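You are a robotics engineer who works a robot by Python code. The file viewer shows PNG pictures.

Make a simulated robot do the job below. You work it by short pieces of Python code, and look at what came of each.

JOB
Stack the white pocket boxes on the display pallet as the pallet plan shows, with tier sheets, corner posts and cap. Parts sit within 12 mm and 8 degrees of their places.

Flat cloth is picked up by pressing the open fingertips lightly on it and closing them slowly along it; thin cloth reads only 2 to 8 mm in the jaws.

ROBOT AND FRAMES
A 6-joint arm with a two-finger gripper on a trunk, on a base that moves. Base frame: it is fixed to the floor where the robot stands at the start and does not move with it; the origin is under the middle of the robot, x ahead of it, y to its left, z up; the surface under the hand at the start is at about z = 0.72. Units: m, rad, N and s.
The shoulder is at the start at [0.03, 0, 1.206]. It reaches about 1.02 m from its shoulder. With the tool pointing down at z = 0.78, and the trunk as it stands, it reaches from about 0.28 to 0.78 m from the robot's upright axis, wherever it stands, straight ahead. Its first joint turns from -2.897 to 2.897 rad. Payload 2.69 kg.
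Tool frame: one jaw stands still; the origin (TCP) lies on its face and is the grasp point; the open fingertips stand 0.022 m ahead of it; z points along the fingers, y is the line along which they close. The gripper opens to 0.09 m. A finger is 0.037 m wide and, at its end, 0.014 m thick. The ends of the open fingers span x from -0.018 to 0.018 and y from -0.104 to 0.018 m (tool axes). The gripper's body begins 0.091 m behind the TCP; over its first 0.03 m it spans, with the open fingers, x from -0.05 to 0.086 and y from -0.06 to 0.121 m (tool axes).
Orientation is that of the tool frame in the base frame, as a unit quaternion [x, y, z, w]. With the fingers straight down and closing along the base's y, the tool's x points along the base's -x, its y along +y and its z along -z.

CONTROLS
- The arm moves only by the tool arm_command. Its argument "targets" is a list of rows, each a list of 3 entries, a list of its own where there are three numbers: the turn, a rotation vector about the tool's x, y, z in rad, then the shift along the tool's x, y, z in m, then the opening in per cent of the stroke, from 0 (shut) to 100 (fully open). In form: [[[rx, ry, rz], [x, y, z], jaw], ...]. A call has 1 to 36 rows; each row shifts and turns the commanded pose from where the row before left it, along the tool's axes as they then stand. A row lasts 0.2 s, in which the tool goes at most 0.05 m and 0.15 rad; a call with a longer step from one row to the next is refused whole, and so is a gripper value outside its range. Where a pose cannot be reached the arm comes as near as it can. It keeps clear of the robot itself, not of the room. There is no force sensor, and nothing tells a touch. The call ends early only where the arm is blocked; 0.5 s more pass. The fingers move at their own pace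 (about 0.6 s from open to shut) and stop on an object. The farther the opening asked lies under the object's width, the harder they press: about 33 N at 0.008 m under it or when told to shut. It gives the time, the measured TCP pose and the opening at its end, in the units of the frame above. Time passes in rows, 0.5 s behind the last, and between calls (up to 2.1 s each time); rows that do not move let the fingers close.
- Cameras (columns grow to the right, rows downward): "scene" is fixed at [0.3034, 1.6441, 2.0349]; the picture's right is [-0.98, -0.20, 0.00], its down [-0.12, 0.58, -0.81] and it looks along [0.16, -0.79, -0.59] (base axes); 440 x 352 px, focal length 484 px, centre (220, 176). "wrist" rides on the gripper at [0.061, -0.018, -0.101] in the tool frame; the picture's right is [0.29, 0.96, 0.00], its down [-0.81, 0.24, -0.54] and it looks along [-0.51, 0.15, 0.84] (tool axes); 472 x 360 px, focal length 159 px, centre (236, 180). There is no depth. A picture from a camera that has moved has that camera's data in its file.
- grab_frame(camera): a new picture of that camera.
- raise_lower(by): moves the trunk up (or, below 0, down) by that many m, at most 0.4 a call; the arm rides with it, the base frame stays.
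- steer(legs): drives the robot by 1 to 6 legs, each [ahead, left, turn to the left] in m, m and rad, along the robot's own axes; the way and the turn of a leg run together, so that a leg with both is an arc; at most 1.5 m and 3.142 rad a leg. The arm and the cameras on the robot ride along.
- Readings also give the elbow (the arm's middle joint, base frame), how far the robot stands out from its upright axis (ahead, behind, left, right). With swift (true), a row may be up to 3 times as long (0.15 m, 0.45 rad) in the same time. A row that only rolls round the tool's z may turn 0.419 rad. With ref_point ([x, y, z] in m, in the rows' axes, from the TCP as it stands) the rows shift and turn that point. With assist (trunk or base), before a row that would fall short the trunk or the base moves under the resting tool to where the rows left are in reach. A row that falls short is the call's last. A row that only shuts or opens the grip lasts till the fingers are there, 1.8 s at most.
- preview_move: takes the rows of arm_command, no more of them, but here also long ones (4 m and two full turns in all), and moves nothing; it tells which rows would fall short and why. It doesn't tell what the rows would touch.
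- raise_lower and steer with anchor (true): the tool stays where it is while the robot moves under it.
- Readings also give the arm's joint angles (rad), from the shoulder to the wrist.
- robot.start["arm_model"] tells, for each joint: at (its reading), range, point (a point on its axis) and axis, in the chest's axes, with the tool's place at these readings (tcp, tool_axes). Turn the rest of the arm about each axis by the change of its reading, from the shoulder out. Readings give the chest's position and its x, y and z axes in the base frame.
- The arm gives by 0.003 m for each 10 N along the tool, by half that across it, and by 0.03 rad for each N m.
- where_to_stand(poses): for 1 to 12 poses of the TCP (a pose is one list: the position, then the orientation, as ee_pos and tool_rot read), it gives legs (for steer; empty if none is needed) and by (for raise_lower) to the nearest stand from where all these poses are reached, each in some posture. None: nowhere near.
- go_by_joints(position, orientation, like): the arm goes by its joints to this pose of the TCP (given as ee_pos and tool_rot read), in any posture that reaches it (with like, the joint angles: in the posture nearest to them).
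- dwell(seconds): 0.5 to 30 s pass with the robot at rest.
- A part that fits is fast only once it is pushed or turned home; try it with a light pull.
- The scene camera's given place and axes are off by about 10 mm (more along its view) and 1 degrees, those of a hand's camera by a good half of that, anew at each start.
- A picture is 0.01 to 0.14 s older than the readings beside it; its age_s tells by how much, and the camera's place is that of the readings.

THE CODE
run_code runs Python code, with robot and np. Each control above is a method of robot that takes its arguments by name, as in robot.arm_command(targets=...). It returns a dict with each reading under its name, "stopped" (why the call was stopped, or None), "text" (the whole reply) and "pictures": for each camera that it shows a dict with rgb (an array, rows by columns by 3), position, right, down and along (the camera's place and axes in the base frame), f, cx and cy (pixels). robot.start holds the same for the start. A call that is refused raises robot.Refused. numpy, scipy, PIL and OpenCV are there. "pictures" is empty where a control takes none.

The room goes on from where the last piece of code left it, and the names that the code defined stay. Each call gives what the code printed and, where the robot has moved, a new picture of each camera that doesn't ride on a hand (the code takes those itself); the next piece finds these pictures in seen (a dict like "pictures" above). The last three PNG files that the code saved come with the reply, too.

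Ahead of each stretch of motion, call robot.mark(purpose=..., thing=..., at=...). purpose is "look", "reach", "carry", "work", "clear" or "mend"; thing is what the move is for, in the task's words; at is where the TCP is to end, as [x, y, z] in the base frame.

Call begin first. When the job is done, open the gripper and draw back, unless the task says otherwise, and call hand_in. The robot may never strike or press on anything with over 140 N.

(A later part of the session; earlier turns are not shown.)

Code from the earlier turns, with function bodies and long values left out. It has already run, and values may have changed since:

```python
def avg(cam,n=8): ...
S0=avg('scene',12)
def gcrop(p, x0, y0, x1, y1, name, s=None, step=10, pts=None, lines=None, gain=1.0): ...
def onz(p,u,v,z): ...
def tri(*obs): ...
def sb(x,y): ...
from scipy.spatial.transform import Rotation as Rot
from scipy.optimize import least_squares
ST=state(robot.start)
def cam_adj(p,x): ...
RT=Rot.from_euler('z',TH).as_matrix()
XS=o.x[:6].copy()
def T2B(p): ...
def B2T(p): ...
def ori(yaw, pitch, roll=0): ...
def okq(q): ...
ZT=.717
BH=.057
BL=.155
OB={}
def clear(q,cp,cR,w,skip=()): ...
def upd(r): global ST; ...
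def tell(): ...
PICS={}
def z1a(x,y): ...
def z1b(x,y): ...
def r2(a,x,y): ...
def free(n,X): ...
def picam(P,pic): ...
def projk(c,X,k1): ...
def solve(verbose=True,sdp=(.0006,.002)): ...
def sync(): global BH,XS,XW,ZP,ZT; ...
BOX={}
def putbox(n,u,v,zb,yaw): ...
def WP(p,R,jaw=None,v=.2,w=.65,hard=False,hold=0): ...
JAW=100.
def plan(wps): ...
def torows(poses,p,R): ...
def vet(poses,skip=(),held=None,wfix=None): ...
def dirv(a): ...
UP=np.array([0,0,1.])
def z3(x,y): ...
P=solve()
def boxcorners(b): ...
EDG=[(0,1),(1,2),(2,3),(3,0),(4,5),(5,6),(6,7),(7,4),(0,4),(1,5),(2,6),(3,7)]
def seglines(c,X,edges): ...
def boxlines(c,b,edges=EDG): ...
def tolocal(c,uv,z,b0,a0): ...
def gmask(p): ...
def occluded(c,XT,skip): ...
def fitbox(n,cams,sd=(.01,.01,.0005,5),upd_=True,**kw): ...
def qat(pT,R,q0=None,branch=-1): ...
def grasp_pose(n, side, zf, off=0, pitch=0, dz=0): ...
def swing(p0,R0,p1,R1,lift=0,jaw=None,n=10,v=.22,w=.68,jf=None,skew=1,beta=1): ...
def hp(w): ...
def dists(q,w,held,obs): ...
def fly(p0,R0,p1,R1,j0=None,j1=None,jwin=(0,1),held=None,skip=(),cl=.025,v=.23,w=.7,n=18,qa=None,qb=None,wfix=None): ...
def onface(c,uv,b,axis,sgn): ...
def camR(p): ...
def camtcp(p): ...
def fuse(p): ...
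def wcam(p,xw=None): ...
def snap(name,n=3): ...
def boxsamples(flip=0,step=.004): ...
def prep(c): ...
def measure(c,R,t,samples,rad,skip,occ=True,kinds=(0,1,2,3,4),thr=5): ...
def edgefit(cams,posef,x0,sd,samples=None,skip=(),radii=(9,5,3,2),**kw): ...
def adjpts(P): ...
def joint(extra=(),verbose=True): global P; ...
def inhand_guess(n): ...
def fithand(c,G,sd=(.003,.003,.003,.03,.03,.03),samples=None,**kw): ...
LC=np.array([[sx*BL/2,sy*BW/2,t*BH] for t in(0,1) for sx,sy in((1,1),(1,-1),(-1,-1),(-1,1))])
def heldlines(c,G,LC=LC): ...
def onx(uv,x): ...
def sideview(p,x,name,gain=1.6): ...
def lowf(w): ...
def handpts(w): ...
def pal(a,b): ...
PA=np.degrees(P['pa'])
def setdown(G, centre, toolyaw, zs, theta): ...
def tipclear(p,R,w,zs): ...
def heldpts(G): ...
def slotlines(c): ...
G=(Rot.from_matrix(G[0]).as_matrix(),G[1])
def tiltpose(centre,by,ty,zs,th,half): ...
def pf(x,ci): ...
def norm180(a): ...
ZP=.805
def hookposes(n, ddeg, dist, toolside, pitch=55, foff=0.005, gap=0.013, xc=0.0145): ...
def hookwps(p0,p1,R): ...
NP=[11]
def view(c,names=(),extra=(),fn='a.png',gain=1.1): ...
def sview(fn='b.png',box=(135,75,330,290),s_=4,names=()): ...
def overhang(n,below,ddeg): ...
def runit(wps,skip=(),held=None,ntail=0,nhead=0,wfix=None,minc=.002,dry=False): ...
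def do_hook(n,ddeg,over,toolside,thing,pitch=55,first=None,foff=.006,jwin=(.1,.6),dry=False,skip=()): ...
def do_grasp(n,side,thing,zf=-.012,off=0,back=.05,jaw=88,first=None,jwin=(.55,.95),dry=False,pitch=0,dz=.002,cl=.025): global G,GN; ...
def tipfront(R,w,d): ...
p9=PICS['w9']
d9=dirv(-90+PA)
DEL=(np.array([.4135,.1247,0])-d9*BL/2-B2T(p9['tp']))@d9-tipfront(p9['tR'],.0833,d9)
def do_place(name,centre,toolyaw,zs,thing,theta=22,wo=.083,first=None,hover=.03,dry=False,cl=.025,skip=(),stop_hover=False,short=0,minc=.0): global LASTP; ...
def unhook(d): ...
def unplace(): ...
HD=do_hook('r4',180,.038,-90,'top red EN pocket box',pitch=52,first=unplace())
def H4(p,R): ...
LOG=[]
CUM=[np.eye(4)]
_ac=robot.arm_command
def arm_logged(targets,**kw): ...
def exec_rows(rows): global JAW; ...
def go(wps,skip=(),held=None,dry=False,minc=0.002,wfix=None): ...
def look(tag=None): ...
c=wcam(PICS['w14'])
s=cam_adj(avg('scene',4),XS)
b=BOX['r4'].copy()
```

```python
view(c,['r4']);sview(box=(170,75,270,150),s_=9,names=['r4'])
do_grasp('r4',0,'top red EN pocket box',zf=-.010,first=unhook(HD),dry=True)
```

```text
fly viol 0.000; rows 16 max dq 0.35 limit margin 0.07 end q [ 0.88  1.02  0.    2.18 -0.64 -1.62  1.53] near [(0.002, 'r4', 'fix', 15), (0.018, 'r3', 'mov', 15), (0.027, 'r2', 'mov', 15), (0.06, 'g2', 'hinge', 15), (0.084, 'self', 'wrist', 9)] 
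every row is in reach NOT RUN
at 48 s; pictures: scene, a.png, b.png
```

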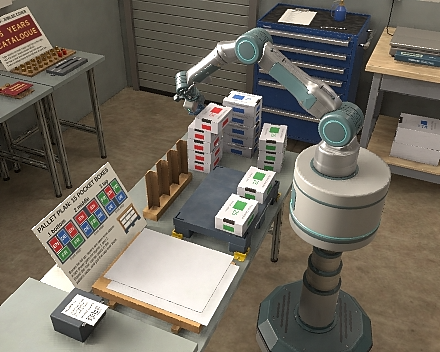

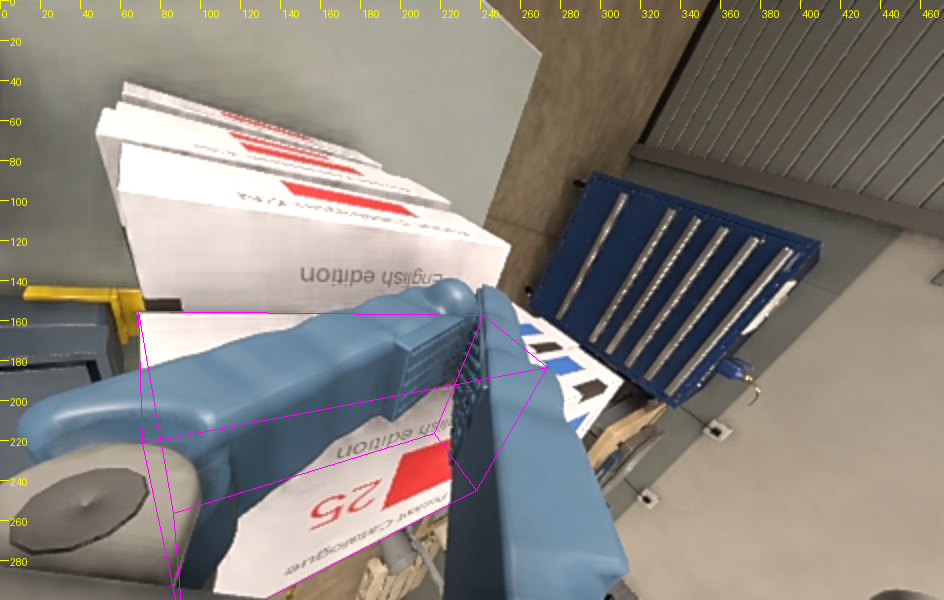

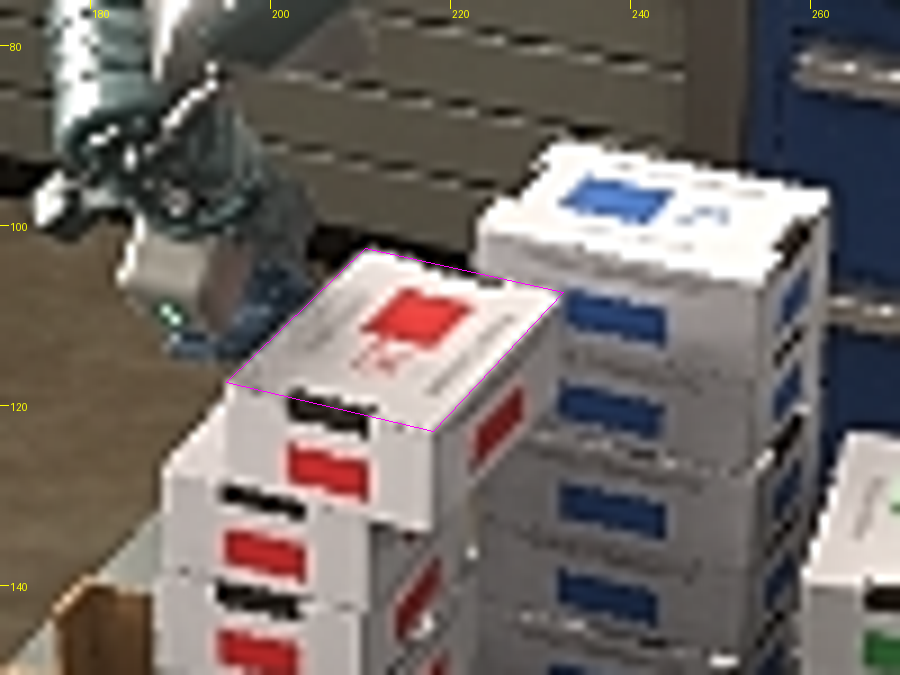

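```python
def scene(): return cam_adj(avg('scene',3),XS)
def do_hook(n,ddeg,over,toolside,thing,pitch=55,first=None,foff=.006,jwin=(.1,.6),dry=False,skip=()):
    below=n[0]+str(int(n[1])-1);dist=over-overhang(n,below,ddeg)
    h0,h1,R,d=hookposes(n,ddeg,dist,toolside,pitch,foff,xc=.0175)
    robot.mark(purpose='reach',thing=thing+': slide it out to overhang',at=T2B(h1).tolist())
    first=first or [];ps=B2T(first[-1]['p']) if first else B2T(ST['p']);Rs=first[-1]['R'] if first else ST['R'];j0=first[-1]['jaw'] if first else JAW
    runit(first+fly(ps,Rs,h0+UP*.04,R,j0,0,jwin)+hookwps(h0,h1,R),skip=(n,)+tuple(skip),ntail=6,dry=dry)
    if dry: return
    c=look();s=scene();b=BOX[n].copy();b[:2]+=d[:2]*(dist+(B2T(ST['p'])-h1)@d);putbox(n,*b)
    fitbox(n,[c,s],sd=(.004,.004,.0003,4),radii=(12,7,4,2));print('overhang',overhang(n,below,ddeg));view(c,[n,below]);sview(box=(170,75,300,190),s_=6,names=[n]);return d
do_grasp('r4',0,'top red EN pocket box',zf=-.011,first=unhook(HD),dz=.003)
```

```text
fly viol 0.000; rows 18 max dq 0.31 limit margin 0.16 end q [ 0.88  1.02  0.    2.18 -0.63 -1.62  1.54] near [(0.003, 'r4', 'fix', 17), (0.017, 'r3', 'mov', 17), (0.027, 'r2', 'mov', 17), (0.031, 'b4', 'mov', 9), (0.061, 'g2', 'hinge', 17)] 
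t 53.5 T [ 0.6572 -0.0556  1.0066] yaw -0.8 pitch 0.2 roll 0.3 w 0.0587 q [ 0.88  1.02  0.    2.18 -0.63 -1.62  1.54] base [0.0795 0.1658] 0.002 cz 1.2058
T [ 0.6569 -0.0565  1.0061] aim [ 0.6566 -0.0571  1.0073] w 0.0587
in hand change mm [0.5 2.1 2.5] deg [ 0.2 -0.5 -0.2] 101 / 106 med 0.19 sd [0.3 0.4 0.6 1.7 0.8 0.3]
[-0.0006 -0.0568  0.0464]
at 54 s; pictures: scene, a.png
```

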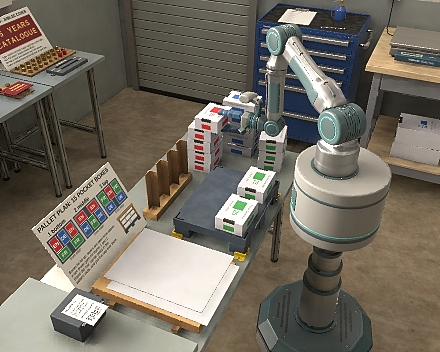

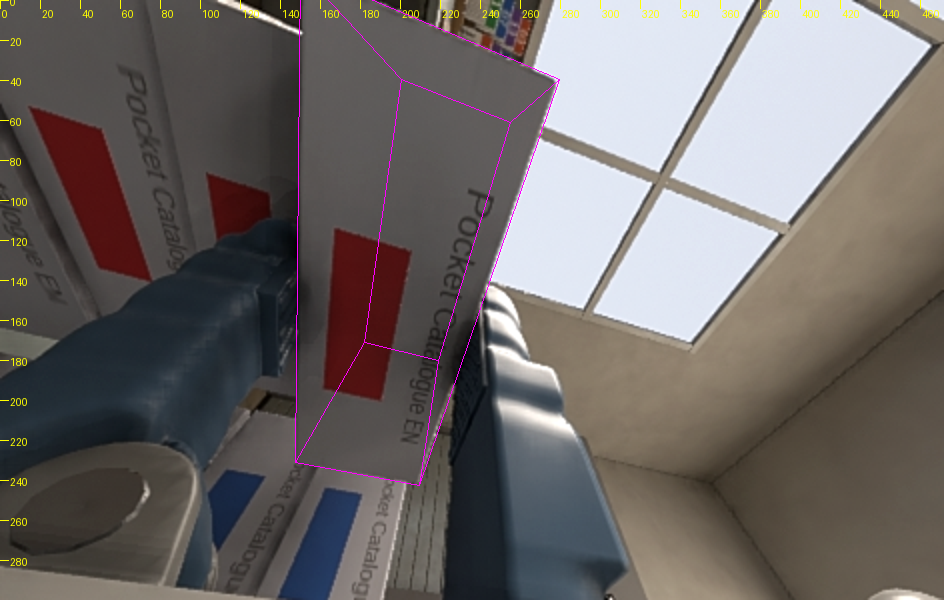

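```python
def do_place(name,centre,toolyaw,zs,thing,theta=22,wo=.083,first=None,hover=.03,dry=False,cl=.025,skip=(),stop_hover=False,short=0,minc=-.001,hback=0):
    global LASTP
    ps_,Rs_,half,by=setdown(G,centre,toolyaw,zs+.0005,theta);d=dirv(toolyaw)
    sh=(np.r_[centre,0]-d*half-ps_)@d-tipfront(Rs_,wo,d)-DEL-short;ps_=ps_+d*sh
    print('set short by %.4f, tip clear %.4f'%(-sh,tipclear(ps_,Rs_,wo,zs)))
    robot.mark(purpose='carry',thing=thing,at=T2B(ps_).tolist());H=heldpts(G)
    if first is None: first=[WP(B2T(ST['p'])+UP*.02-B2T(ST['R'][:,2])*.008,ST['R'],0,v=.12)]
    ps=B2T(first[-1]['p']) if first else B2T(ST['p']);Rs=first[-1]['R'] if first else ST['R']
    w1=first+fly(ps,Rs,ps_+UP*hover-d*hback,Rs_,0,held=H,wfix=.06,v=.22,w=.6,cl=cl);w2=[WP(ps_+UP*.01,Rs_,0,v=.11),WP(ps_,Rs_,0,v=.05,hard=True)]
    poses=plan(w1+w2);ok,cc=vet(poses[len(first):],held=H,wfix=.06,skip=skip);tx=robot.preview_move(targets=torows(poses,ST['p'],ST['R'])[:36])['text']
    print('open:',clear(qat(ps_,Rs_),ST['cp'],ST['cR'],wo)[:3])
    if dry or not tx.startswith('every') or not ok or cc<minc: print(tx,'NOT RUN');assert dry;return
    if stop_hover:
        exec_rows(torows(plan(w1),ST['p'],ST['R']));c=look();print('hover err',np.round((B2T(ST['p'])-B2T(w1[-1]['p']))*1000,1));poses=plan(w2)
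    jo=wo/.0009;Z=[0,0,0]
    exec_rows(torows(poses,ST['p'],ST['R'])+[[Z,Z,0]]+[[Z,Z,float(j)] for j in np.linspace(72,jo,3)])
    c=look();print('set err',np.round((B2T(ST['p'])-ps_)*1000,1));putbox(name,*(centre-d[:2]*short),zs,norm180(by));best=None
    def pf(x,ci): return tiltpose(x[:2],by+x[2],toolyaw+x[2],zs+x[4],x[3],half)
    for th,ds in((0,0),(0,.008),(0,-.008),(5,-.005),(9,-.01),(14,-.012)):
        x,info=edgefit([c],pf,[*(centre+d[:2]*(ds-short)),0,th,0],[.005,.005,3,3,.002],skip=(name,),radii=(9,6,3,2))
        if best is None or info['inl']>best[1]['inl']: best=(x,info)
    x,info=best;putbox(name,x[0],x[1],zs,norm180(by+x[2]))
    print(name,'off target mm',np.round((x[:2]-centre)*1000,1),'yaw %.1f tilt %.1f dz %.4f'%tuple(x[2:]),info['inl'],info['n'],info['med'],'| past tip %.4f'%((np.r_[x[:2],0]-d*half-B2T(ST['p']))@d-tipfront(ST['R'],ST['w'],d)))
    R_,t_=pf(x,0);view(c,extra=seglines(c,LC@R_.T+t_,EDG)+slotlines(c));LASTP=d;sview(names=[name])
def logcheck(n=8):
    L=LOG[-n:];Cs=[M@np.linalg.inv(C)@L[-1][0] for C,M,k in L];T=L[-1][1]
    for (C,M,k),Ck in zip(L,Cs): print(k,np.round(RT.T@(Ck[:3,3]-T[:3,3])*1000,1),np.round(RT.T@Rot.from_matrix(Ck[:3,:3]@T[:3,:3].T).as_rotvec()*1000,1))
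do_place('L1br',pal(.0585,-.128),-90+PA,ZP,'red EN pocket box to layer 1, back right',theta=27,wo=.075,hover=.066,stop_hover=True);logcheck()
```

```text
set short by 0.0198, tip clear 0.0051
fly viol 0.000; rows 19 max dq 0.23 limit margin 0.18 end q [-0.16  1.06  0.    1.91  2.04 -1.18  1.4 ] near [(-0.0, 'pallet', 'HELD', 18), (0.005, 'L1fr', 'HELD', 15), (0.016, 'pallet', 'mov', 18), (0.02, 'r3', 'mov', 0), (0.023, 'r3', 'HELD', 10)] 
open: [(0.004, 'pallet', 'mov'), (0.062, 'L1fr', 'body'), (0.063, 'L1fl', 'body')]
t 57.7 T [0.5514 0.1512 0.9699] yaw -89.0 pitch 27.1 roll 0.5 w 0.0587 q [-0.16  0.89  0.    2.    2.06 -1.21  1.33] base [0.0795 0.1658] 0.002 cz 1.2061
hover err [-1.   2.1  1.3]
t 60.9 T [0.5499 0.1483 0.9016] yaw -89.4 pitch 26.9 roll 0.9 w 0.0753 q [-0.16  1.05  0.    1.92  2.02 -1.17  1.42] base [0.0795 0.1658] 0.002 cz 1.2062
set err [-1.5 -0.4 -1. ]
L1br off target mm [-2.4 -8.1] yaw 0.4 tilt -0.3 dz -0.0004 169 169 0.11 | past tip 0.0095
w14 [ 1.6 -3.5 -0.6] [-3.3 -0.1  1.9]
w15 [ 2.5 -1.8 -0.2] [ 2.3  4.  -3.5]
w16 [1.5 0.4 1. ] [2.4 4.  1.5]
w17 [ 0. -0. -0.] [0. 0. 0.]
at 61 s; pictures: scene, a.png, b.png
```

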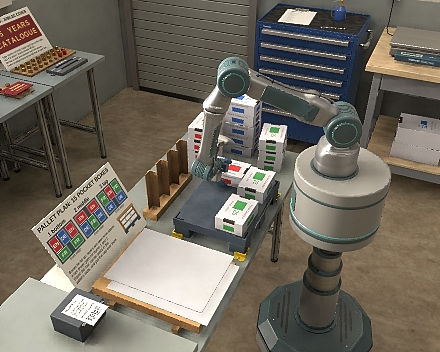

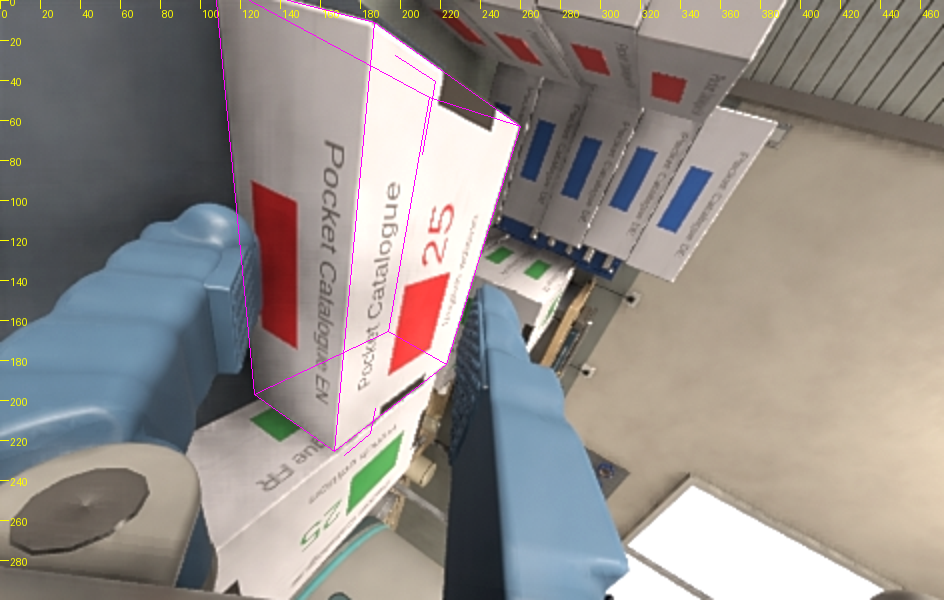

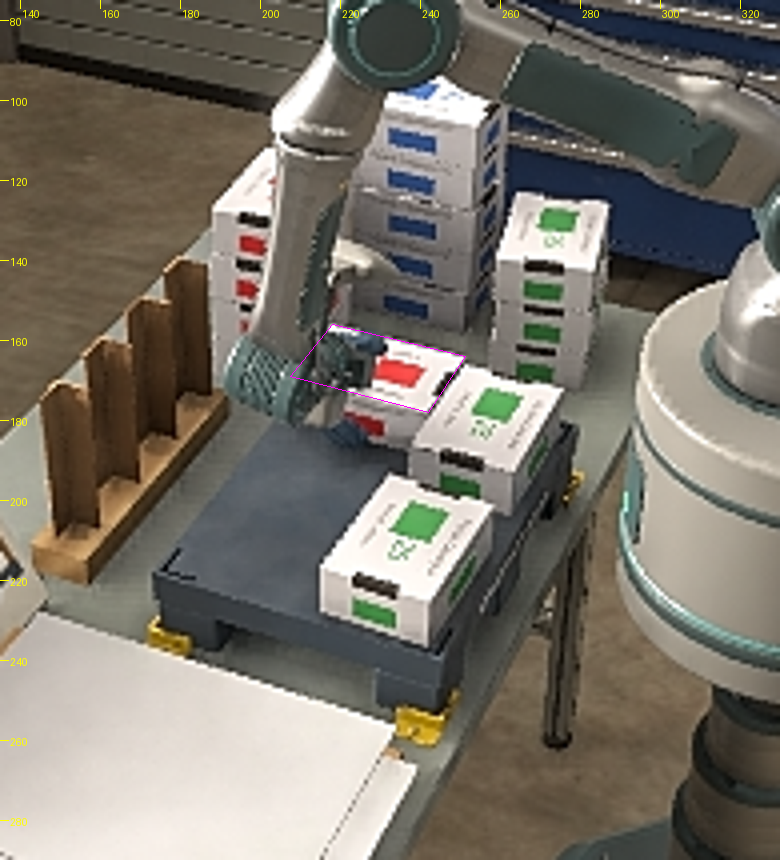

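```python
def do_nudge(n,ddeg,dist,toolside,thing,pitch=70,first=None,foff=.004,dry=False,purpose='mend',jwin=(.1,.6),skip=(),gap=.012,xc=.018):
    h0,h1,R,d=hookposes(n,ddeg,dist,toolside,pitch,foff,xc=xc,gap=gap)
    robot.mark(purpose=purpose,thing=thing,at=T2B(h1).tolist())
    first=first or [];ps=B2T(first[-1]['p']) if first else B2T(ST['p']);Rs=first[-1]['R'] if first else ST['R'];j0=first[-1]['jaw'] if first else JAW
    runit(first+fly(ps,Rs,h0+UP*.04,R,j0,0,jwin)+[WP(h0,R,0,v=.13),WP(h0+(h1-h0)*.1,R,0,v=.05),WP(h1,R,0,v=.05)],skip=(n,)+tuple(skip),ntail=3,dry=dry)
    if dry: return
    c=look();s=scene();b=BOX[n].copy();b[:2]+=d[:2]*(dist+(B2T(ST['p'])-h1)@d);putbox(n,*b)
    fitbox(n,[c,s],sd=(.004,.004,.0003,3),radii=(12,7,4,2));print('on pallet',onpal(n));view(c,[n],slotlines(c));return d
def onpal(n): b=BOX[n];return np.round(np.r_[r2(-P['pa'],*(b[:2]-[P['pu'],P['pv']])),norm180(b[3]-PA)],4)
print(onpal('L1br'))
HD=do_nudge('L1br',90,.0075,0,'red EN pocket box at back right: slide back 8 mm',pitch=65,first=unplace())
```

```text
[ 0.0561 -0.1361  0.4453]
fly viol 0.000; free part: rows 15 max dq 0.24 limit margin 0.22 end q [ 0.66  0.8   0.    2.29 -0.48 -0.39  1.62] near [(0.012, 'L1br', 'mov', 13), (0.014, 'pallet', 'mov', 0), (0.049, 'L1fr', 'mov', 14), (0.068, 'L1fl', 'body', 0), (0.069, 'r3', 'fix', 9)] 
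rows 18 max dq 0.24 limit margin 0.22 end q [ 0.61  0.84  0.    2.3  -0.39 -0.43  1.57] near [(0.014, 'pallet', 'mov', 0), (0.031, 'L1fr', 'mov', 17), (0.068, 'L1fl', 'body', 0), (0.069, 'r3', 'fix', 9), (0.076, 'r2', 'fix', 9)] 
t 64.8 T [0.556  0.0442 0.8577] yaw 1.2 pitch 65.2 roll 0.5 w 0.0001 q [ 0.61  0.83  0.    2.3  -0.39 -0.43  1.58] base [0.0795 0.1658] 0.002 cz 1.2062
err mm [ 1.  -1.2  0.6]
L1br [0.5507 0.117  0.8047 0.7094] change [ 0.9  0.5 -0.3 -0.2] 279 / 294 med 0.1 sd [0.4 0.6 0.6 0.4]
on pallet [ 0.0569 -0.13    0.2456]
at 65 s; pictures: scene, a.png
```

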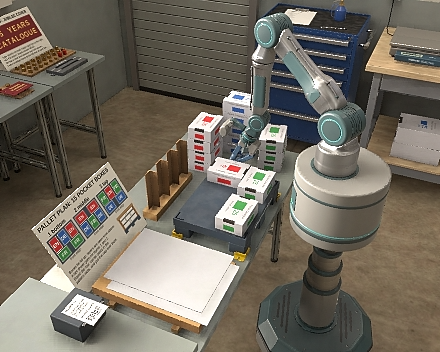

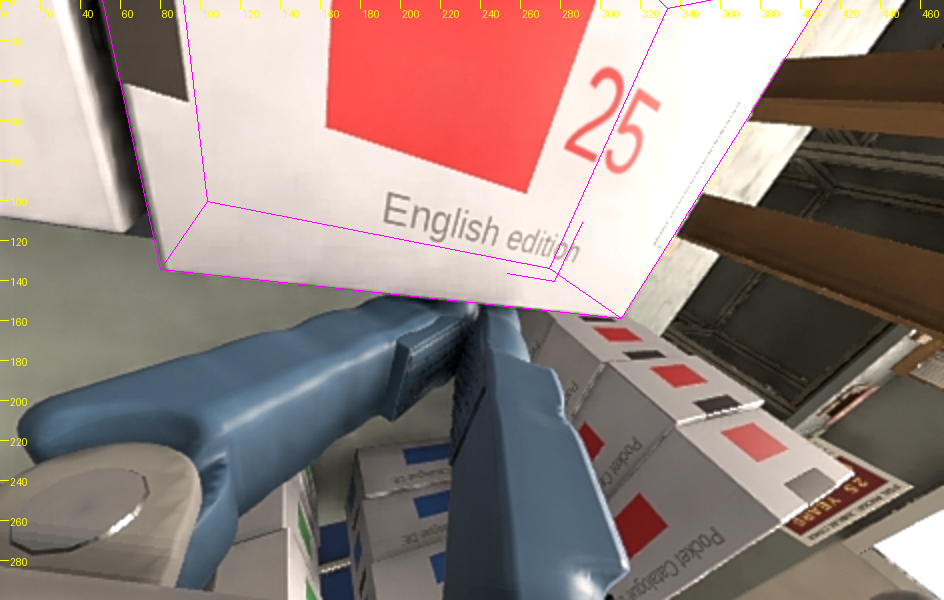

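```python
for pt in(40,45,50,55):
    h0,h1,R,d=hookposes('b4',90,.035,0,pt);print(pt,np.round(qat(h0+UP*.04,R),2),np.round(qat(h0,R),2),np.round(qat(h1,R),2),clear(qat(h1,R),ST['cp'],ST['cR'],0,('b4',))[:2])
print(BOX['b4'],BOX['b3'],overhang('b4','b3',90))
```

```text
40 [ 1.2   0.85  0.    1.55 -1.75 -0.7   2.62] [ 1.2   0.92  0.    1.54 -1.68 -0.69  2.52] [ 1.15  0.86  0.    1.7  -1.52 -0.66  2.37] [(0.029, 'b3', 'mov'), (0.086, 'b2', 'mov')]
45 [ 1.18  0.85  0.    1.51 -1.91 -0.66  2.78] [ 1.18  0.91  0.    1.51 -1.84 -0.64  2.69] [ 1.13  0.84  0.    1.67 -1.68 -0.59  2.54] [(0.028, 'b3', 'mov'), (0.085, 'b2', 'mov')]
50 [ 1.16  0.84  0.    1.48 -2.1  -0.64  2.97] [ 1.16  0.91  0.    1.47 -2.02 -0.61  2.88] [ 1.11  0.83  0.    1.64 -1.88 -0.55  2.75] [(0.028, 'b3', 'mov'), (0.085, 'b2', 'mov')]
55 [ 1.14  0.84  0.    1.43 -2.29 -0.65 -3.12] [ 1.14  0.9   0.    1.43 -2.22 -0.61  3.08] [ 1.09  0.83  0.    1.6  -2.1  -0.53  2.98] [(0.027, 'b3', 'mov'), (0.085, 'b2', 'mov')]
[ 0.6385 -0.239   0.9471  0.8439] [ 0.6402 -0.2425  0.89   -0.336 ] 0.0035305439003270717
at 65 s; pictures: none, as the robot has not moved
```

```python
HD=do_hook('b4',90,.038,0,'top blue DE pocket box',pitch=46,foff=.007,first=unhook(HD),skip=('L1br',))
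```

```text
fly viol 0.000; free part: rows 11 max dq 0.18 limit margin 0.22 end q [ 1.15  0.8   0.    1.58 -1.89 -0.61  2.78] near [(0.006, 'L1br', 'mov', 0), (0.018, 'b4', 'mov', 10), (0.038, 'pallet', 'mov', 0), (0.042, 'L1fr', 'mov', 0), (0.069, 'r3', 'fix', 4)] 
rows 17 max dq 0.18 limit margin 0.21 end q [ 1.12  0.84  0.    1.65 -1.73 -0.58  2.6 ] near [(0.028, 'b3', 'mov', 13), (0.038, 'pallet', 'mov', 0), (0.042, 'L1fr', 'mov', 0), (0.069, 'r3', 'fix', 4), (0.085, 'b2', 'mov', 13)] 
t 68.5 T [ 0.6478 -0.2759  0.9988] yaw 0.5 pitch 45.9 roll -0.4 w 0.0001 q [ 1.12  0.84  0.    1.66 -1.72 -0.58  2.58] base [0.0795 0.1658] 0.002 cz 1.2061
err mm [ 1.7  1.  -0.4]
b4 [ 0.6367 -0.2043  0.9472  3.7459] change [-1.3  0.4  0.1  2.9] 323 / 327 med 0.1 sd [0.4 0.5 0.5 0.4]
overhang 0.03813519466423527
at 69 s; pictures: scene, a.png, b.png
```

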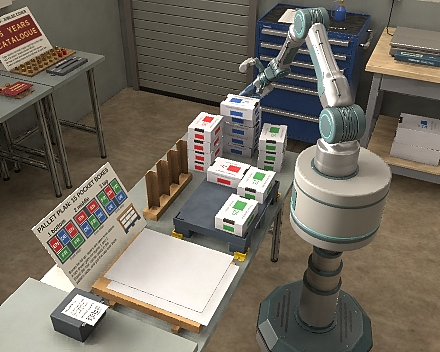

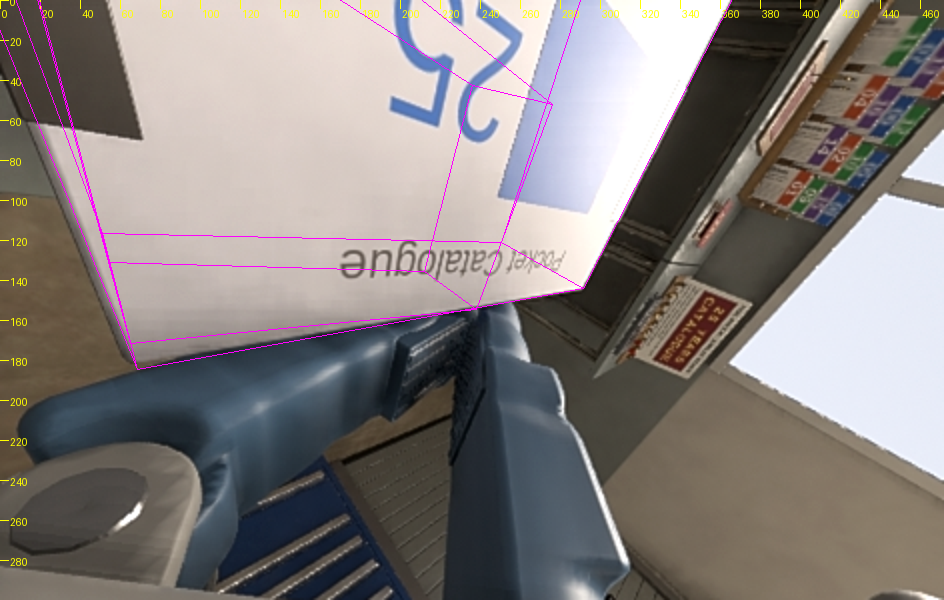

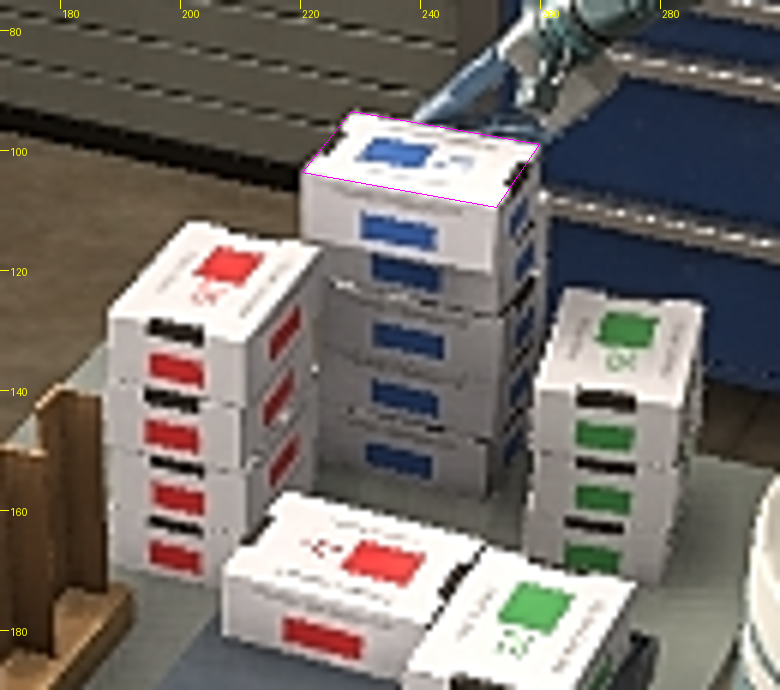

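```python
do_grasp('b4',-90,'top blue DE pocket box',zf=-.009,first=unhook(HD),dz=.003);logcheck()
```

```text
fly viol 0.001; rows 18 max dq 0.35 limit margin 0.41 end q [ 0.42  1.09  0.    1.78  1.33 -1.51  1.31] near [(0.003, 'b4', 'fix', 17), (0.015, 'b3', 'mov', 17), (0.021, 'b2', 'mov', 17), (0.022, 'r3', 'cam', 17), (0.051, 'r2', 'mov', 14)] 
t 74.6 T [ 0.6335 -0.1564  1.007 ] yaw -85.7 pitch 0.1 roll -0.4 w 0.0584 q [ 0.43  1.08  0.    1.8   1.32 -1.5   1.32] base [0.0795 0.1658] 0.002 cz 1.2048
T [ 0.6326 -0.1566  1.0064] aim [ 0.6337 -0.1584  1.0073] w 0.0584
in hand change mm [-1.4  2.3  0.1] deg [0.2 0.  0.1] 98 / 103 med 0.21 sd [0.3 0.3 0.6 1.7 0.7 0.4]
[-0.0006 -0.0569  0.048 ]
w14 [ 1.7 -2.1  2. ] [-2.  -6.5 -3.3]
w15 [ 1.4 -1.4  0.3] [ 3.5 -2.3 -8.8]
w16 [2.  1.2 1.5] [ 3.7 -2.3 -3.8]
w17 [-0.5  0.9  1.5] [ 1.3 -6.3 -5.3]
w18 [-0.9 -1.7  1.4] [ 3.6 -4.  -9.5]
w19 [ 1.  -1.9  0.9] [-1.8 -5.5 -9.5]
w20 [-0. -0.  0.] [-0. -0.  0.]
at 75 s; pictures: scene, a.png
```

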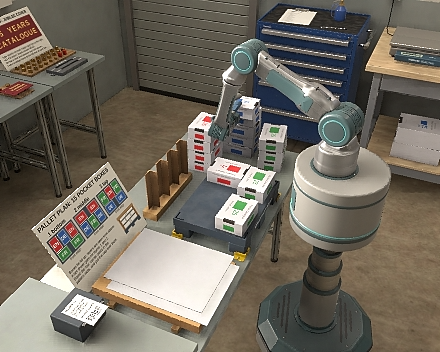

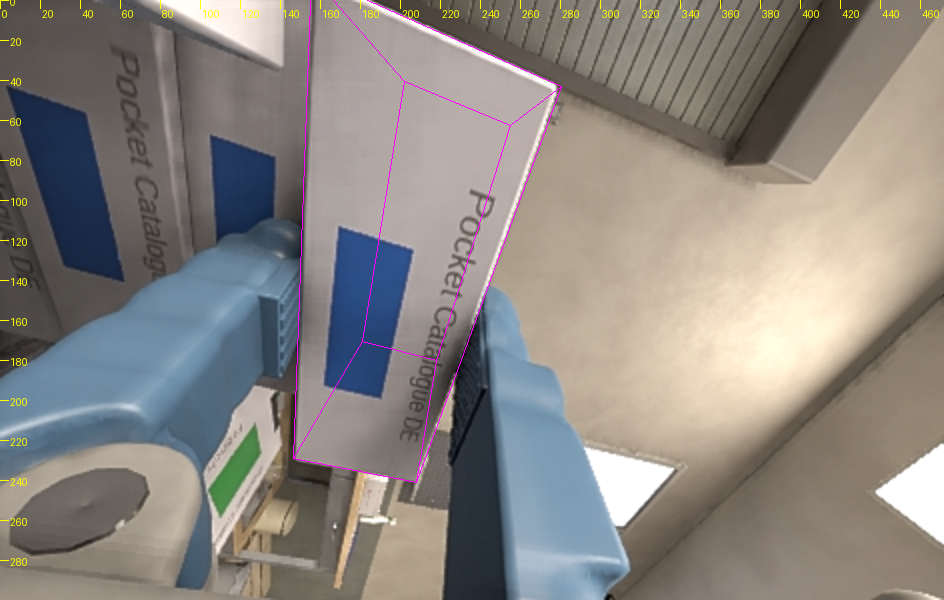

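```python
def cmd_pose():
    T0=LOG[-1][1]@np.linalg.inv(LOG[-1][0]);L=LOG[-14:];ref=LOG[-1][1][:3,3]
    def mk(x):
        R=Rot.from_rotvec(x[3:]).as_matrix();return H4(ref+x[:3]-R@ref,R)@T0
    def f(x):
        T=mk(x);return np.concatenate([np.r_[((T@C)[:3,3]-M[:3,3])/.001,Rot.from_matrix((T@C)[:3,:3]@M[:3,:3].T).as_rotvec()/.004] for C,M,k in L])
    T=mk(least_squares(f,np.zeros(6),loss='soft_l1').x)@CUM[0];return T[:3,3],T[:3,:3]
_torows=torows
def torows(poses,p,R):
    if p is ST['p'] and LOG and max(np.linalg.norm(q[0]-p) for q in poses)>.1: p,R=cmd_pose()
    return _torows(poses,p,R)
print(B2T(cmd_pose()[0]-ST['p'])*1000)
DEL=.009
do_place('L1bm',pal(.058,0),-90+PA,ZP,'blue DE pocket box to layer 1, back middle',theta=27,wo=.075,hover=.06);print(onpal('L1bm'))
```

```text
[ 0.6229 -0.7862  1.3113]
set short by 0.0256, tip clear 0.0059
fly viol 0.000; rows 15 max dq 0.10 limit margin 0.51 end q [-0.4   1.11  0.    1.7   2.29 -1.31  1.29] near [(-0.0, 'pallet', 'HELD', 14), (0.004, 'L1fl', 'HELD', 13), (0.005, 'L1fr', 'HELD', 11), (0.017, 'pallet', 'mov', 14), (0.019, 'L1br', 'HELD', 13)] 
open: [(0.005, 'pallet', 'mov'), (0.055, 'L1fl', 'body'), (0.084, 'L1fr', 'fix')]
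t 80.0 T [0.5505 0.284  0.9035] yaw -88.8 pitch 26.7 roll -0.1 w 0.0753 q [-0.39  1.1   0.    1.71  2.28 -1.31  1.3 ] base [0.0795 0.1658] 0.002 cz 1.2058
set err [-1.3  0.8  0.7]
L1bm off target mm [-1.2 -0.9] yaw 0.1 tilt -0.1 dz -0.0005 160 160 0.13 | past tip 0.0108
[ 0.0568 -0.0009  0.1177]
at 80 s; pictures: scene, a.png, b.png
```

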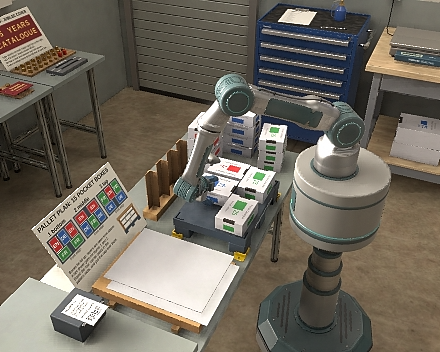

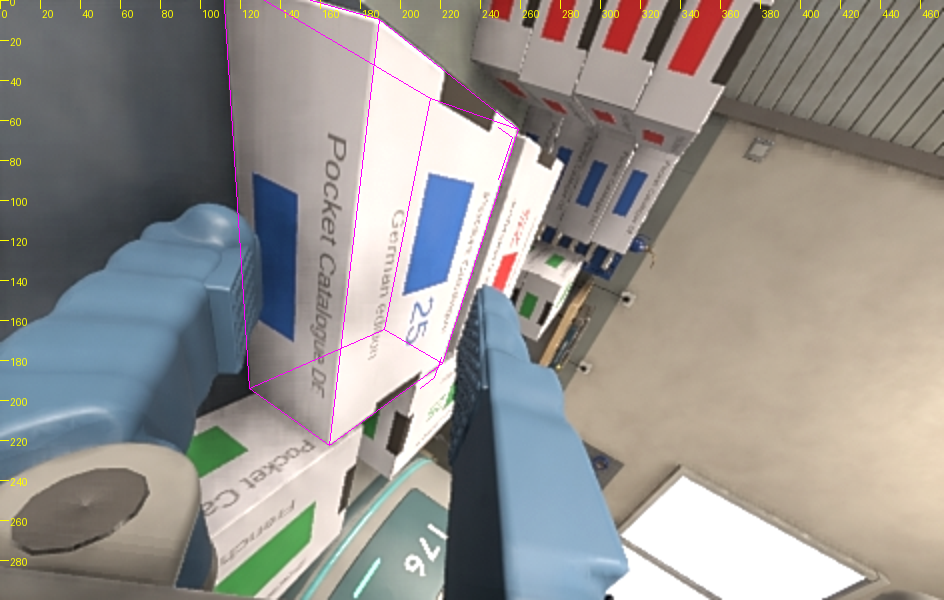

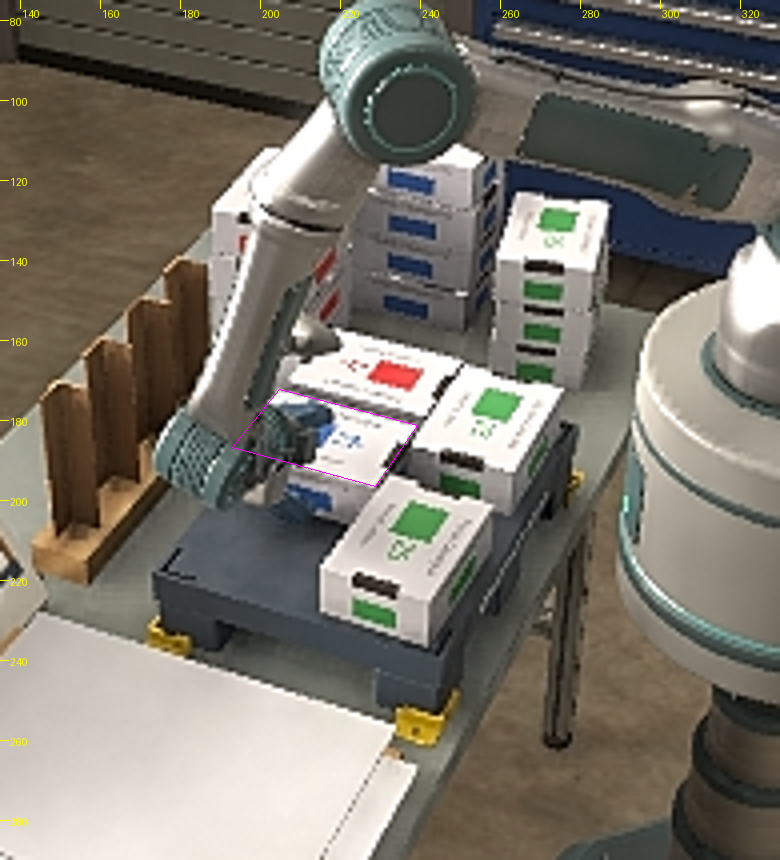

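```python
DEL=.010
HD=do_hook('r3',180,.038,-90,'second red EN pocket box',pitch=52,foff=.003,first=unplace())
```

```text
fly viol 0.000; free part: rows 12 max dq 0.11 limit margin 0.52 end q [ 0.34  1.1   0.    1.07  2.34 -1.03  0.31] near [(0.017, 'pallet', 'mov', 0), (0.018, 'L1bm', 'mov', 0), (0.019, 'r3', 'mov', 11), (0.028, 'posts', 'mov', 6), (0.064, 'L1fl', 'mov', 0)] 
rows 18 max dq 0.11 limit margin 0.52 end q [ 0.38  1.08  0.    1.27  2.25 -0.89  0.44] near [(0.017, 'pallet', 'mov', 0), (0.018, 'L1bm', 'mov', 0), (0.028, 'posts', 'mov', 6), (0.028, 'r2', 'mov', 14), (0.064, 'L1fl', 'mov', 0)] 
t 83.9 T [ 0.7834 -0.0599  0.9431] yaw -87.0 pitch 51.9 roll 0.2 w 0.0 q [ 0.38  1.06  0.    1.29  2.24 -0.88  0.45] base [0.0796 0.1658] 0.002 cz 1.2062
err mm [2.4 0.9 1. ]
r3 [ 0.7086 -0.0627  0.891  93.2967] change [-1.4 -1.5  1.   0.6] 328 / 329 med 0.08 sd [1.2 0.3 0.7 0.8]
overhang 0.03794228612990314
at 84 s; pictures: scene, a.png, b.png
```

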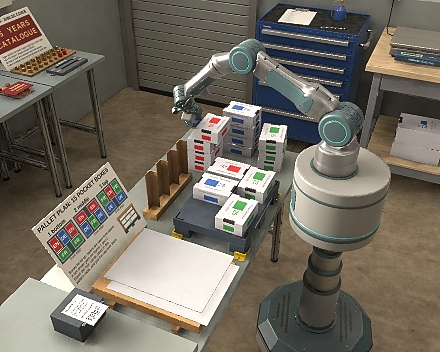

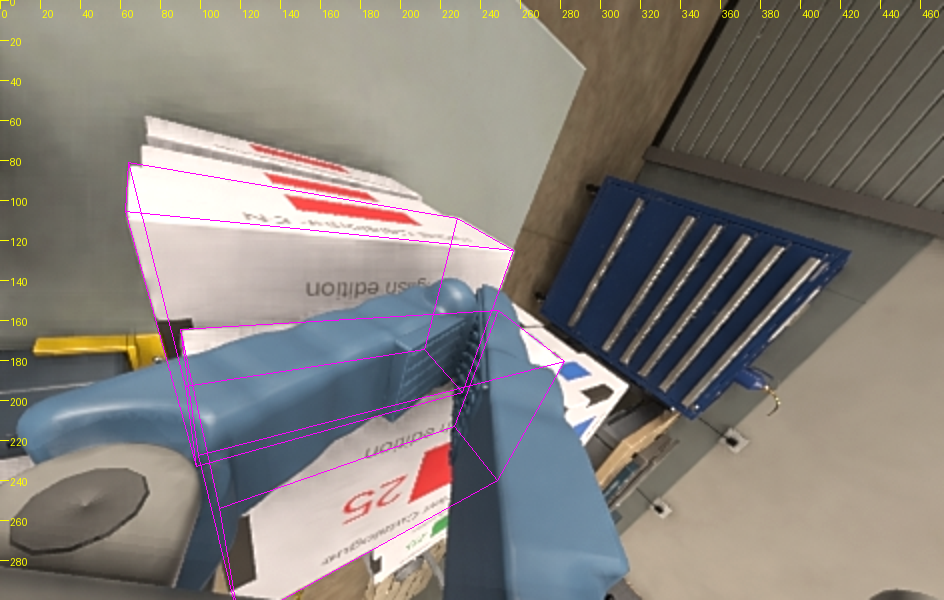

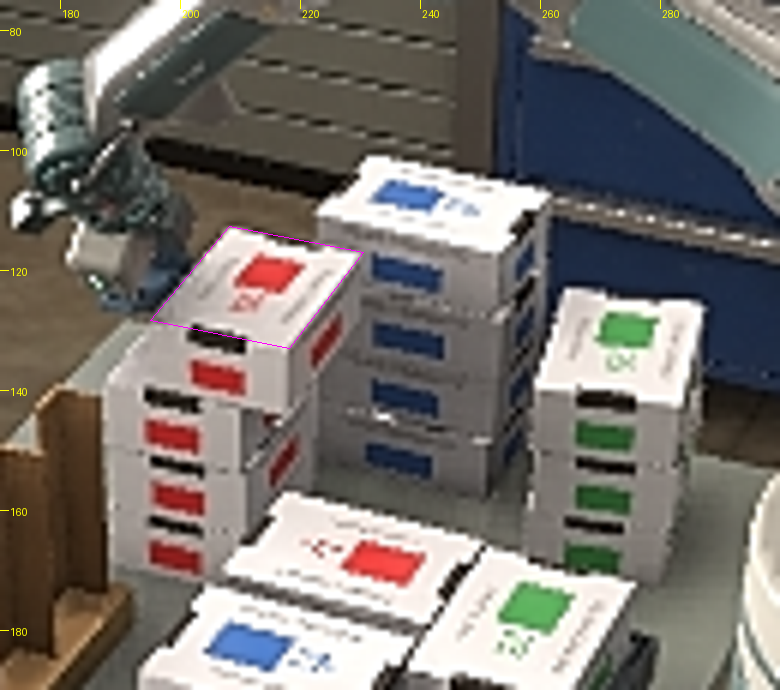

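```python
do_grasp('r3',0,'second red EN pocket box',zf=-.009,first=unhook(HD),dz=.002)
do_place('L1bl',pal(.059,.128),-90+PA,ZP,'red EN pocket box to layer 1, back left',theta=27,wo=.075,hover=.06,dry=True)
```

```text
fly viol 0.000; rows 21 max dq 0.28 limit margin 0.31 end q [ 0.92  1.17  0.    2.03 -0.74 -1.62  1.53] near [(0.002, 'r3', 'fix', 20), (0.008, 'g2', 'hinge', 17), (0.016, 'r2', 'mov', 20), (0.021, 'b3', 'mov', 13), (0.021, 'r1', 'mov', 20)] 
t 90.1 T [ 0.6638 -0.0649  0.9504] yaw 3.2 pitch 0.0 roll 0.2 w 0.0583 q [ 0.92  1.17  0.    2.04 -0.74 -1.62  1.53] base [0.0795 0.1658] 0.002 cz 1.2055
T [ 0.663 -0.066  0.95 ] aim [ 0.6627 -0.0653  0.9501] w 0.0583
in hand change mm [0.7 2.1 1.1] deg [ 0.1 -0.4 -0.1] 101 / 104 med 0.19 sd [0.3 0.3 0.6 1.5 0.8 0.3]
[ 0.0009 -0.057   0.0467]
set short by 0.0279, tip clear 0.0053
fly viol 0.000; rows 19 max dq 0.31 limit margin 0.17 end q [-0.56  1.23  0.    1.35  2.46 -1.53  1.19] near [(-0.0, 'pallet', 'HELD', 18), (0.003, 'L1fl', 'HELD', 17), (0.016, 'pallet', 'mov', 18), (0.017, 'r2', 'mov', 0), (0.021, 'L1bm', 'HELD', 17)] 
open: [(0.005, 'pallet', 'mov'), (0.061, 'cap', 'mov'), (0.063, 'L1fl', 'mov')]
every row is in reach NOT RUN
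at 90 s; pictures: scene, a.png
```

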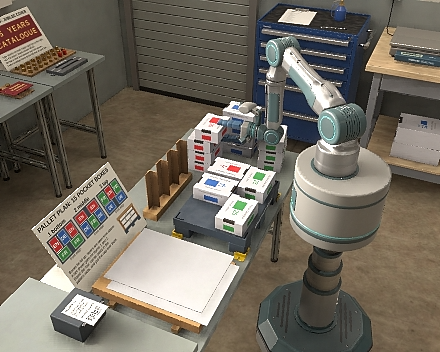

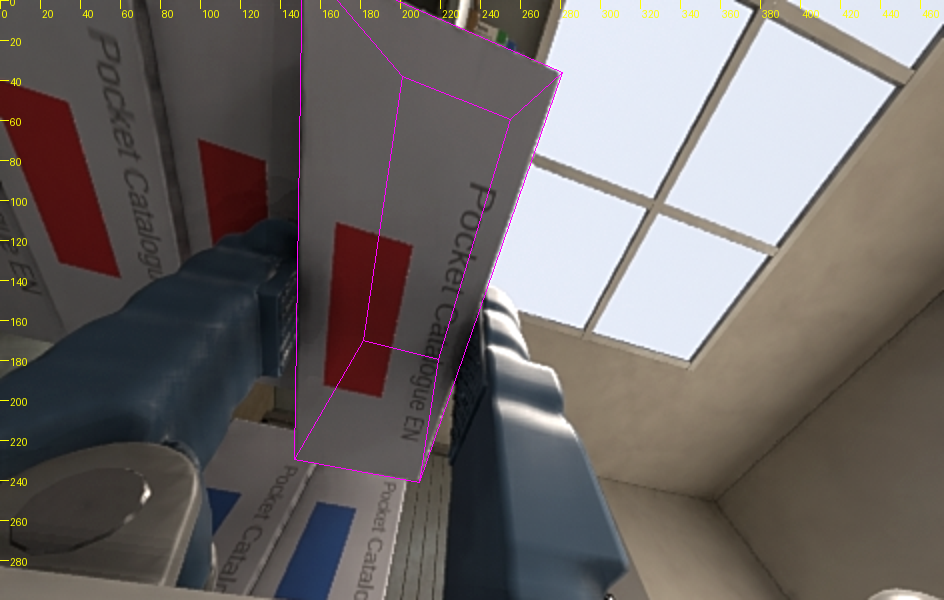

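```python
do_place('L1bl',pal(.0592,.128),-90+PA,ZP,'red EN pocket box to layer 1, back left',theta=27,wo=.075,hover=.062,stop_hover=True);print(onpal('L1bl'))
```

```text
set short by 0.0279, tip clear 0.0053
fly viol 0.001; rows 22 max dq 0.22 limit margin 0.38 end q [-0.56  1.23  0.    1.35  2.46 -1.53  1.19] near [(-0.0, 'pallet', 'HELD', 21), (0.004, 'L1fl', 'HELD', 18), (0.013, 'r2', 'mov', 0), (0.016, 'pallet', 'mov', 21), (0.021, 'L1bm', 'HELD', 20)] 
open: [(0.005, 'pallet', 'mov'), (0.061, 'cap', 'mov'), (0.063, 'L1fl', 'mov')]
t 94.6 T [0.5477 0.4158 0.9656] yaw -88.9 pitch 27.1 roll 0.4 w 0.0583 q [-0.56  1.08  0.    1.46  2.46 -1.55  1.17] base [0.0795 0.1658] 0.002 cz 1.2055
hover err [-1.1  1.7  1.1]
t 96.9 T [0.5502 0.4126 0.9015] yaw -89.7 pitch 26.6 roll 0.2 w 0.0752 q [-0.56  1.22  0.    1.37  2.46 -1.52  1.2 ] base [0.0795 0.1658] 0.002 cz 1.2056
set err [ 1.  -0.9 -1.5]
L1bl off target mm [ 0.4 -4. ] yaw -0.3 tilt -0.2 dz -0.0006 172 173 0.16 | past tip 0.0127
[ 0.0596  0.124  -0.2707]
at 97 s; pictures: scene, a.png, b.png
```

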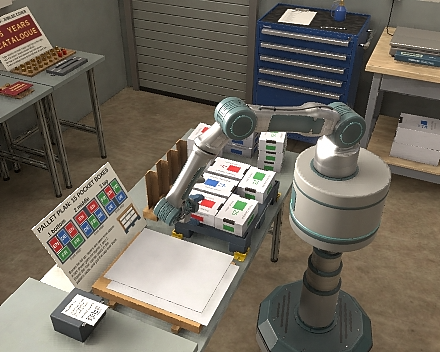

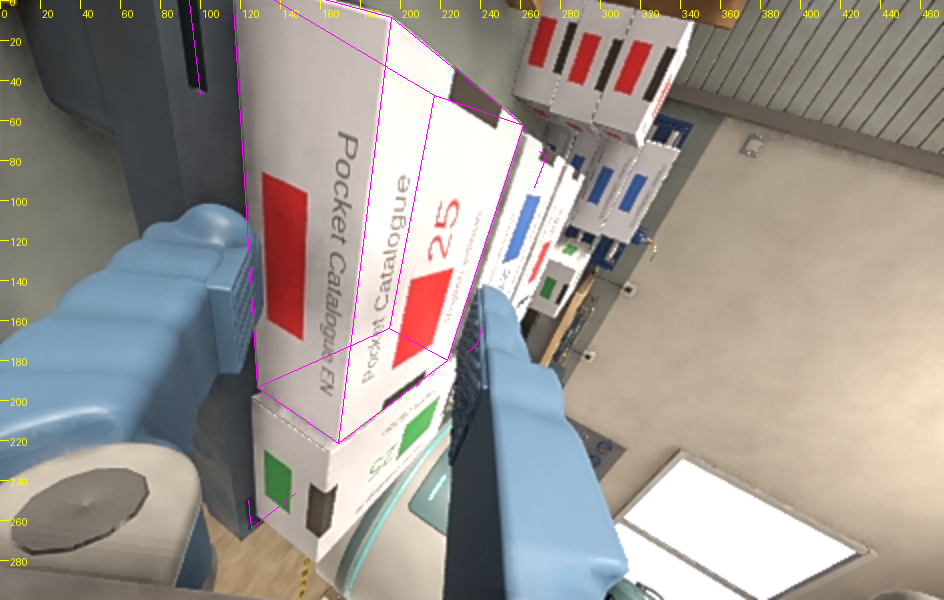

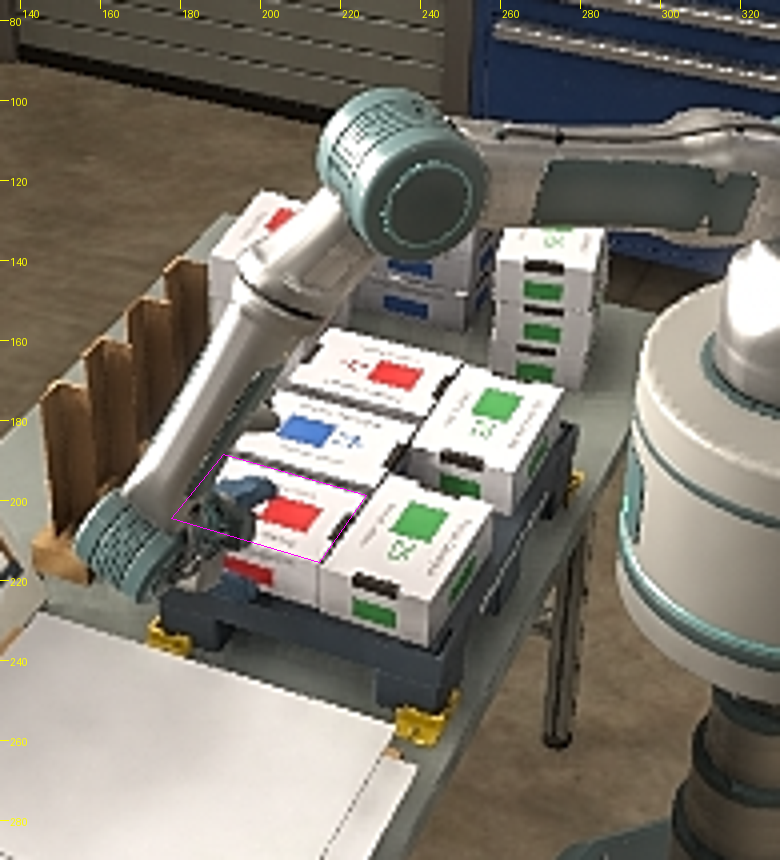

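```python
c1=picam(P,'w1');s0=cam_adj(S0,XS)
for nm,a,b_ in(('sign BR',(147,224),z1a(880,955)),('sign TR',(108.5,162),(557/3,716/3))): X,e=tri((s0,*a),(c1,*b_));print(nm,B2T(X),e)
print('table2',B2T(tri((s0,*sb(895,1025)),(c1,*z1b(1166,597)))[0]))
sTL=B2T(onz(s0,31,228,B2T(tri((s0,108.5,162),(c1,557/3,716/3))[0])[2]));print(sTL)
SH=np.array([P['shl'],P['shw']])
def rectob(n,key,L,W,z0,z1): OB[n]=(np.array([P[key+'u'],P[key+'v'],(z0+z1)/2]),np.array([L/2,W/2,(z1-z0)/2]),np.degrees(P[key+'a']))
rectob('cap','cp',.398,.298,.75,.777);rectob('s2','s2',.372,.272,.777,.779);rectob('s1','s1',.372,.272,.779,.781)
OB['battens']=(np.array([.54,.686,.735]),np.array([.16,.17,.015]),0)
OB['table2']=(np.array([.64,1.38,.72]),np.array([.321,.5,.06]),0)
Rs=ori(np.degrees(P['s1a']),3);pre=np.array([.305,.514,.792])
robot.mark(purpose='reach',thing='first tier sheet',at=T2B([.375,.516,.782]).tolist())
f0=unplace();wps=f0+fly(B2T(f0[-1]['p']),f0[-1]['R'],pre,Rs,JAW,28,(.1,.6))
runit(wps,dry=True)
```

```text
sign BR [0.7668 0.4423 0.7246] [0.2104463881992267, 0.17220491120060494]
sign TR [0.9158 0.4412 0.9859] [0.35858105541940716, 0.4779300931264806]
table2 [0.3163 0.8895 0.78  ]
[0.9194 0.8587 0.9859]
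fly viol 0.000; free part: rows 14 max dq 0.10 limit margin 0.40 end q [-1.46  1.55  0.    1.88  1.67 -1.49  1.86] near [(0.01, 'cap', 'mov', 13), (0.013, 'pallet', 'mov', 0), (0.02, 'L1bl', 'mov', 0), (0.021, 's2', 'fix', 13), (0.023, 's1', 'mov', 11)] 
every row is in reach
at 97 s; pictures: scene
```

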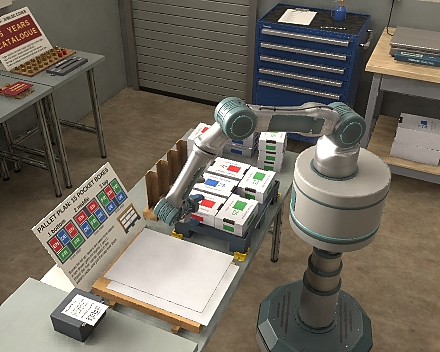

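```python
del OB['sign']
for i in range(4): OB['sign%d'%i]=(np.array([(.767+i*.0373+.96)/2,.65,(ZT+.7246+(i+1)*.0654)/2]),np.array([(.96-.767-i*.0373)/2,.21,(.7246+(i+1)*.0654-ZT)/2]),0)
_occ=occluded
def occluded(c,XT,skip): return _occ(c,XT,tuple(skip)+('sign0','sign1','sign2','sign3','battens','s1','s2'))
pre=np.array([.298,.513,.794])
wps=f0+fly(B2T(f0[-1]['p']),f0[-1]['R'],pre,Rs,JAW,28,(.1,.6));runit(wps)
c=look()
def obcorners(n): 
    cc,h,a=OB[n];return np.array([np.r_[r2(np.radians(a),sx*h[0],sy*h[1])+cc[:2],cc[2]+t*h[2]] for t in(-1,1) for sx,sy in((1,1),(1,-1),(-1,-1),(-1,1))])
def oblines(c,n,e=EDG): return seglines(c,obcorners(n)@RT.T,e)
gcrop(c,0,0,472,300,'a.png',3,step=20,gain=1.1);gcrop(c,150,20,300,200,'b.png',7,lines=oblines(c,'cap')+oblines(c,'s1',EDG[4:8])+oblines(c,'s2',EDG[4:8]));gcrop(c,150,20,300,200,'c.png',7)
```

```text
fly viol 0.001; free part: rows 14 max dq 0.12 limit margin 0.40 end q [-1.48  1.55  0.    1.89  1.69 -1.48  1.86] near [(0.013, 'pallet', 'mov', 0), (0.017, 'cap', 'mov', 13), (0.02, 'L1bl', 'mov', 0), (0.022, 's2', 'mov', 13), (0.024, 's1', 'mov', 10)] 
rows 14 max dq 0.12 limit margin 0.40 end q [-1.48  1.55  0.    1.89  1.69 -1.48  1.86] near [(0.013, 'pallet', 'mov', 0), (0.017, 'cap', 'mov', 13), (0.02, 'L1bl', 'mov', 0), (0.022, 's2', 'mov', 13), (0.024, 's1', 'mov', 10)] 
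t 100.1 T [0.298  0.5146 0.7935] yaw 0.2 pitch 3.2 roll -0.2 w 0.0255 q [-1.48  1.54  0.    1.89  1.69 -1.48  1.86] base [0.0796 0.1658] 0.002 cz 1.2052
err mm [-0.   1.6 -0.5]
at 100 s; pictures: scene, a.png, b.png, c.png
```

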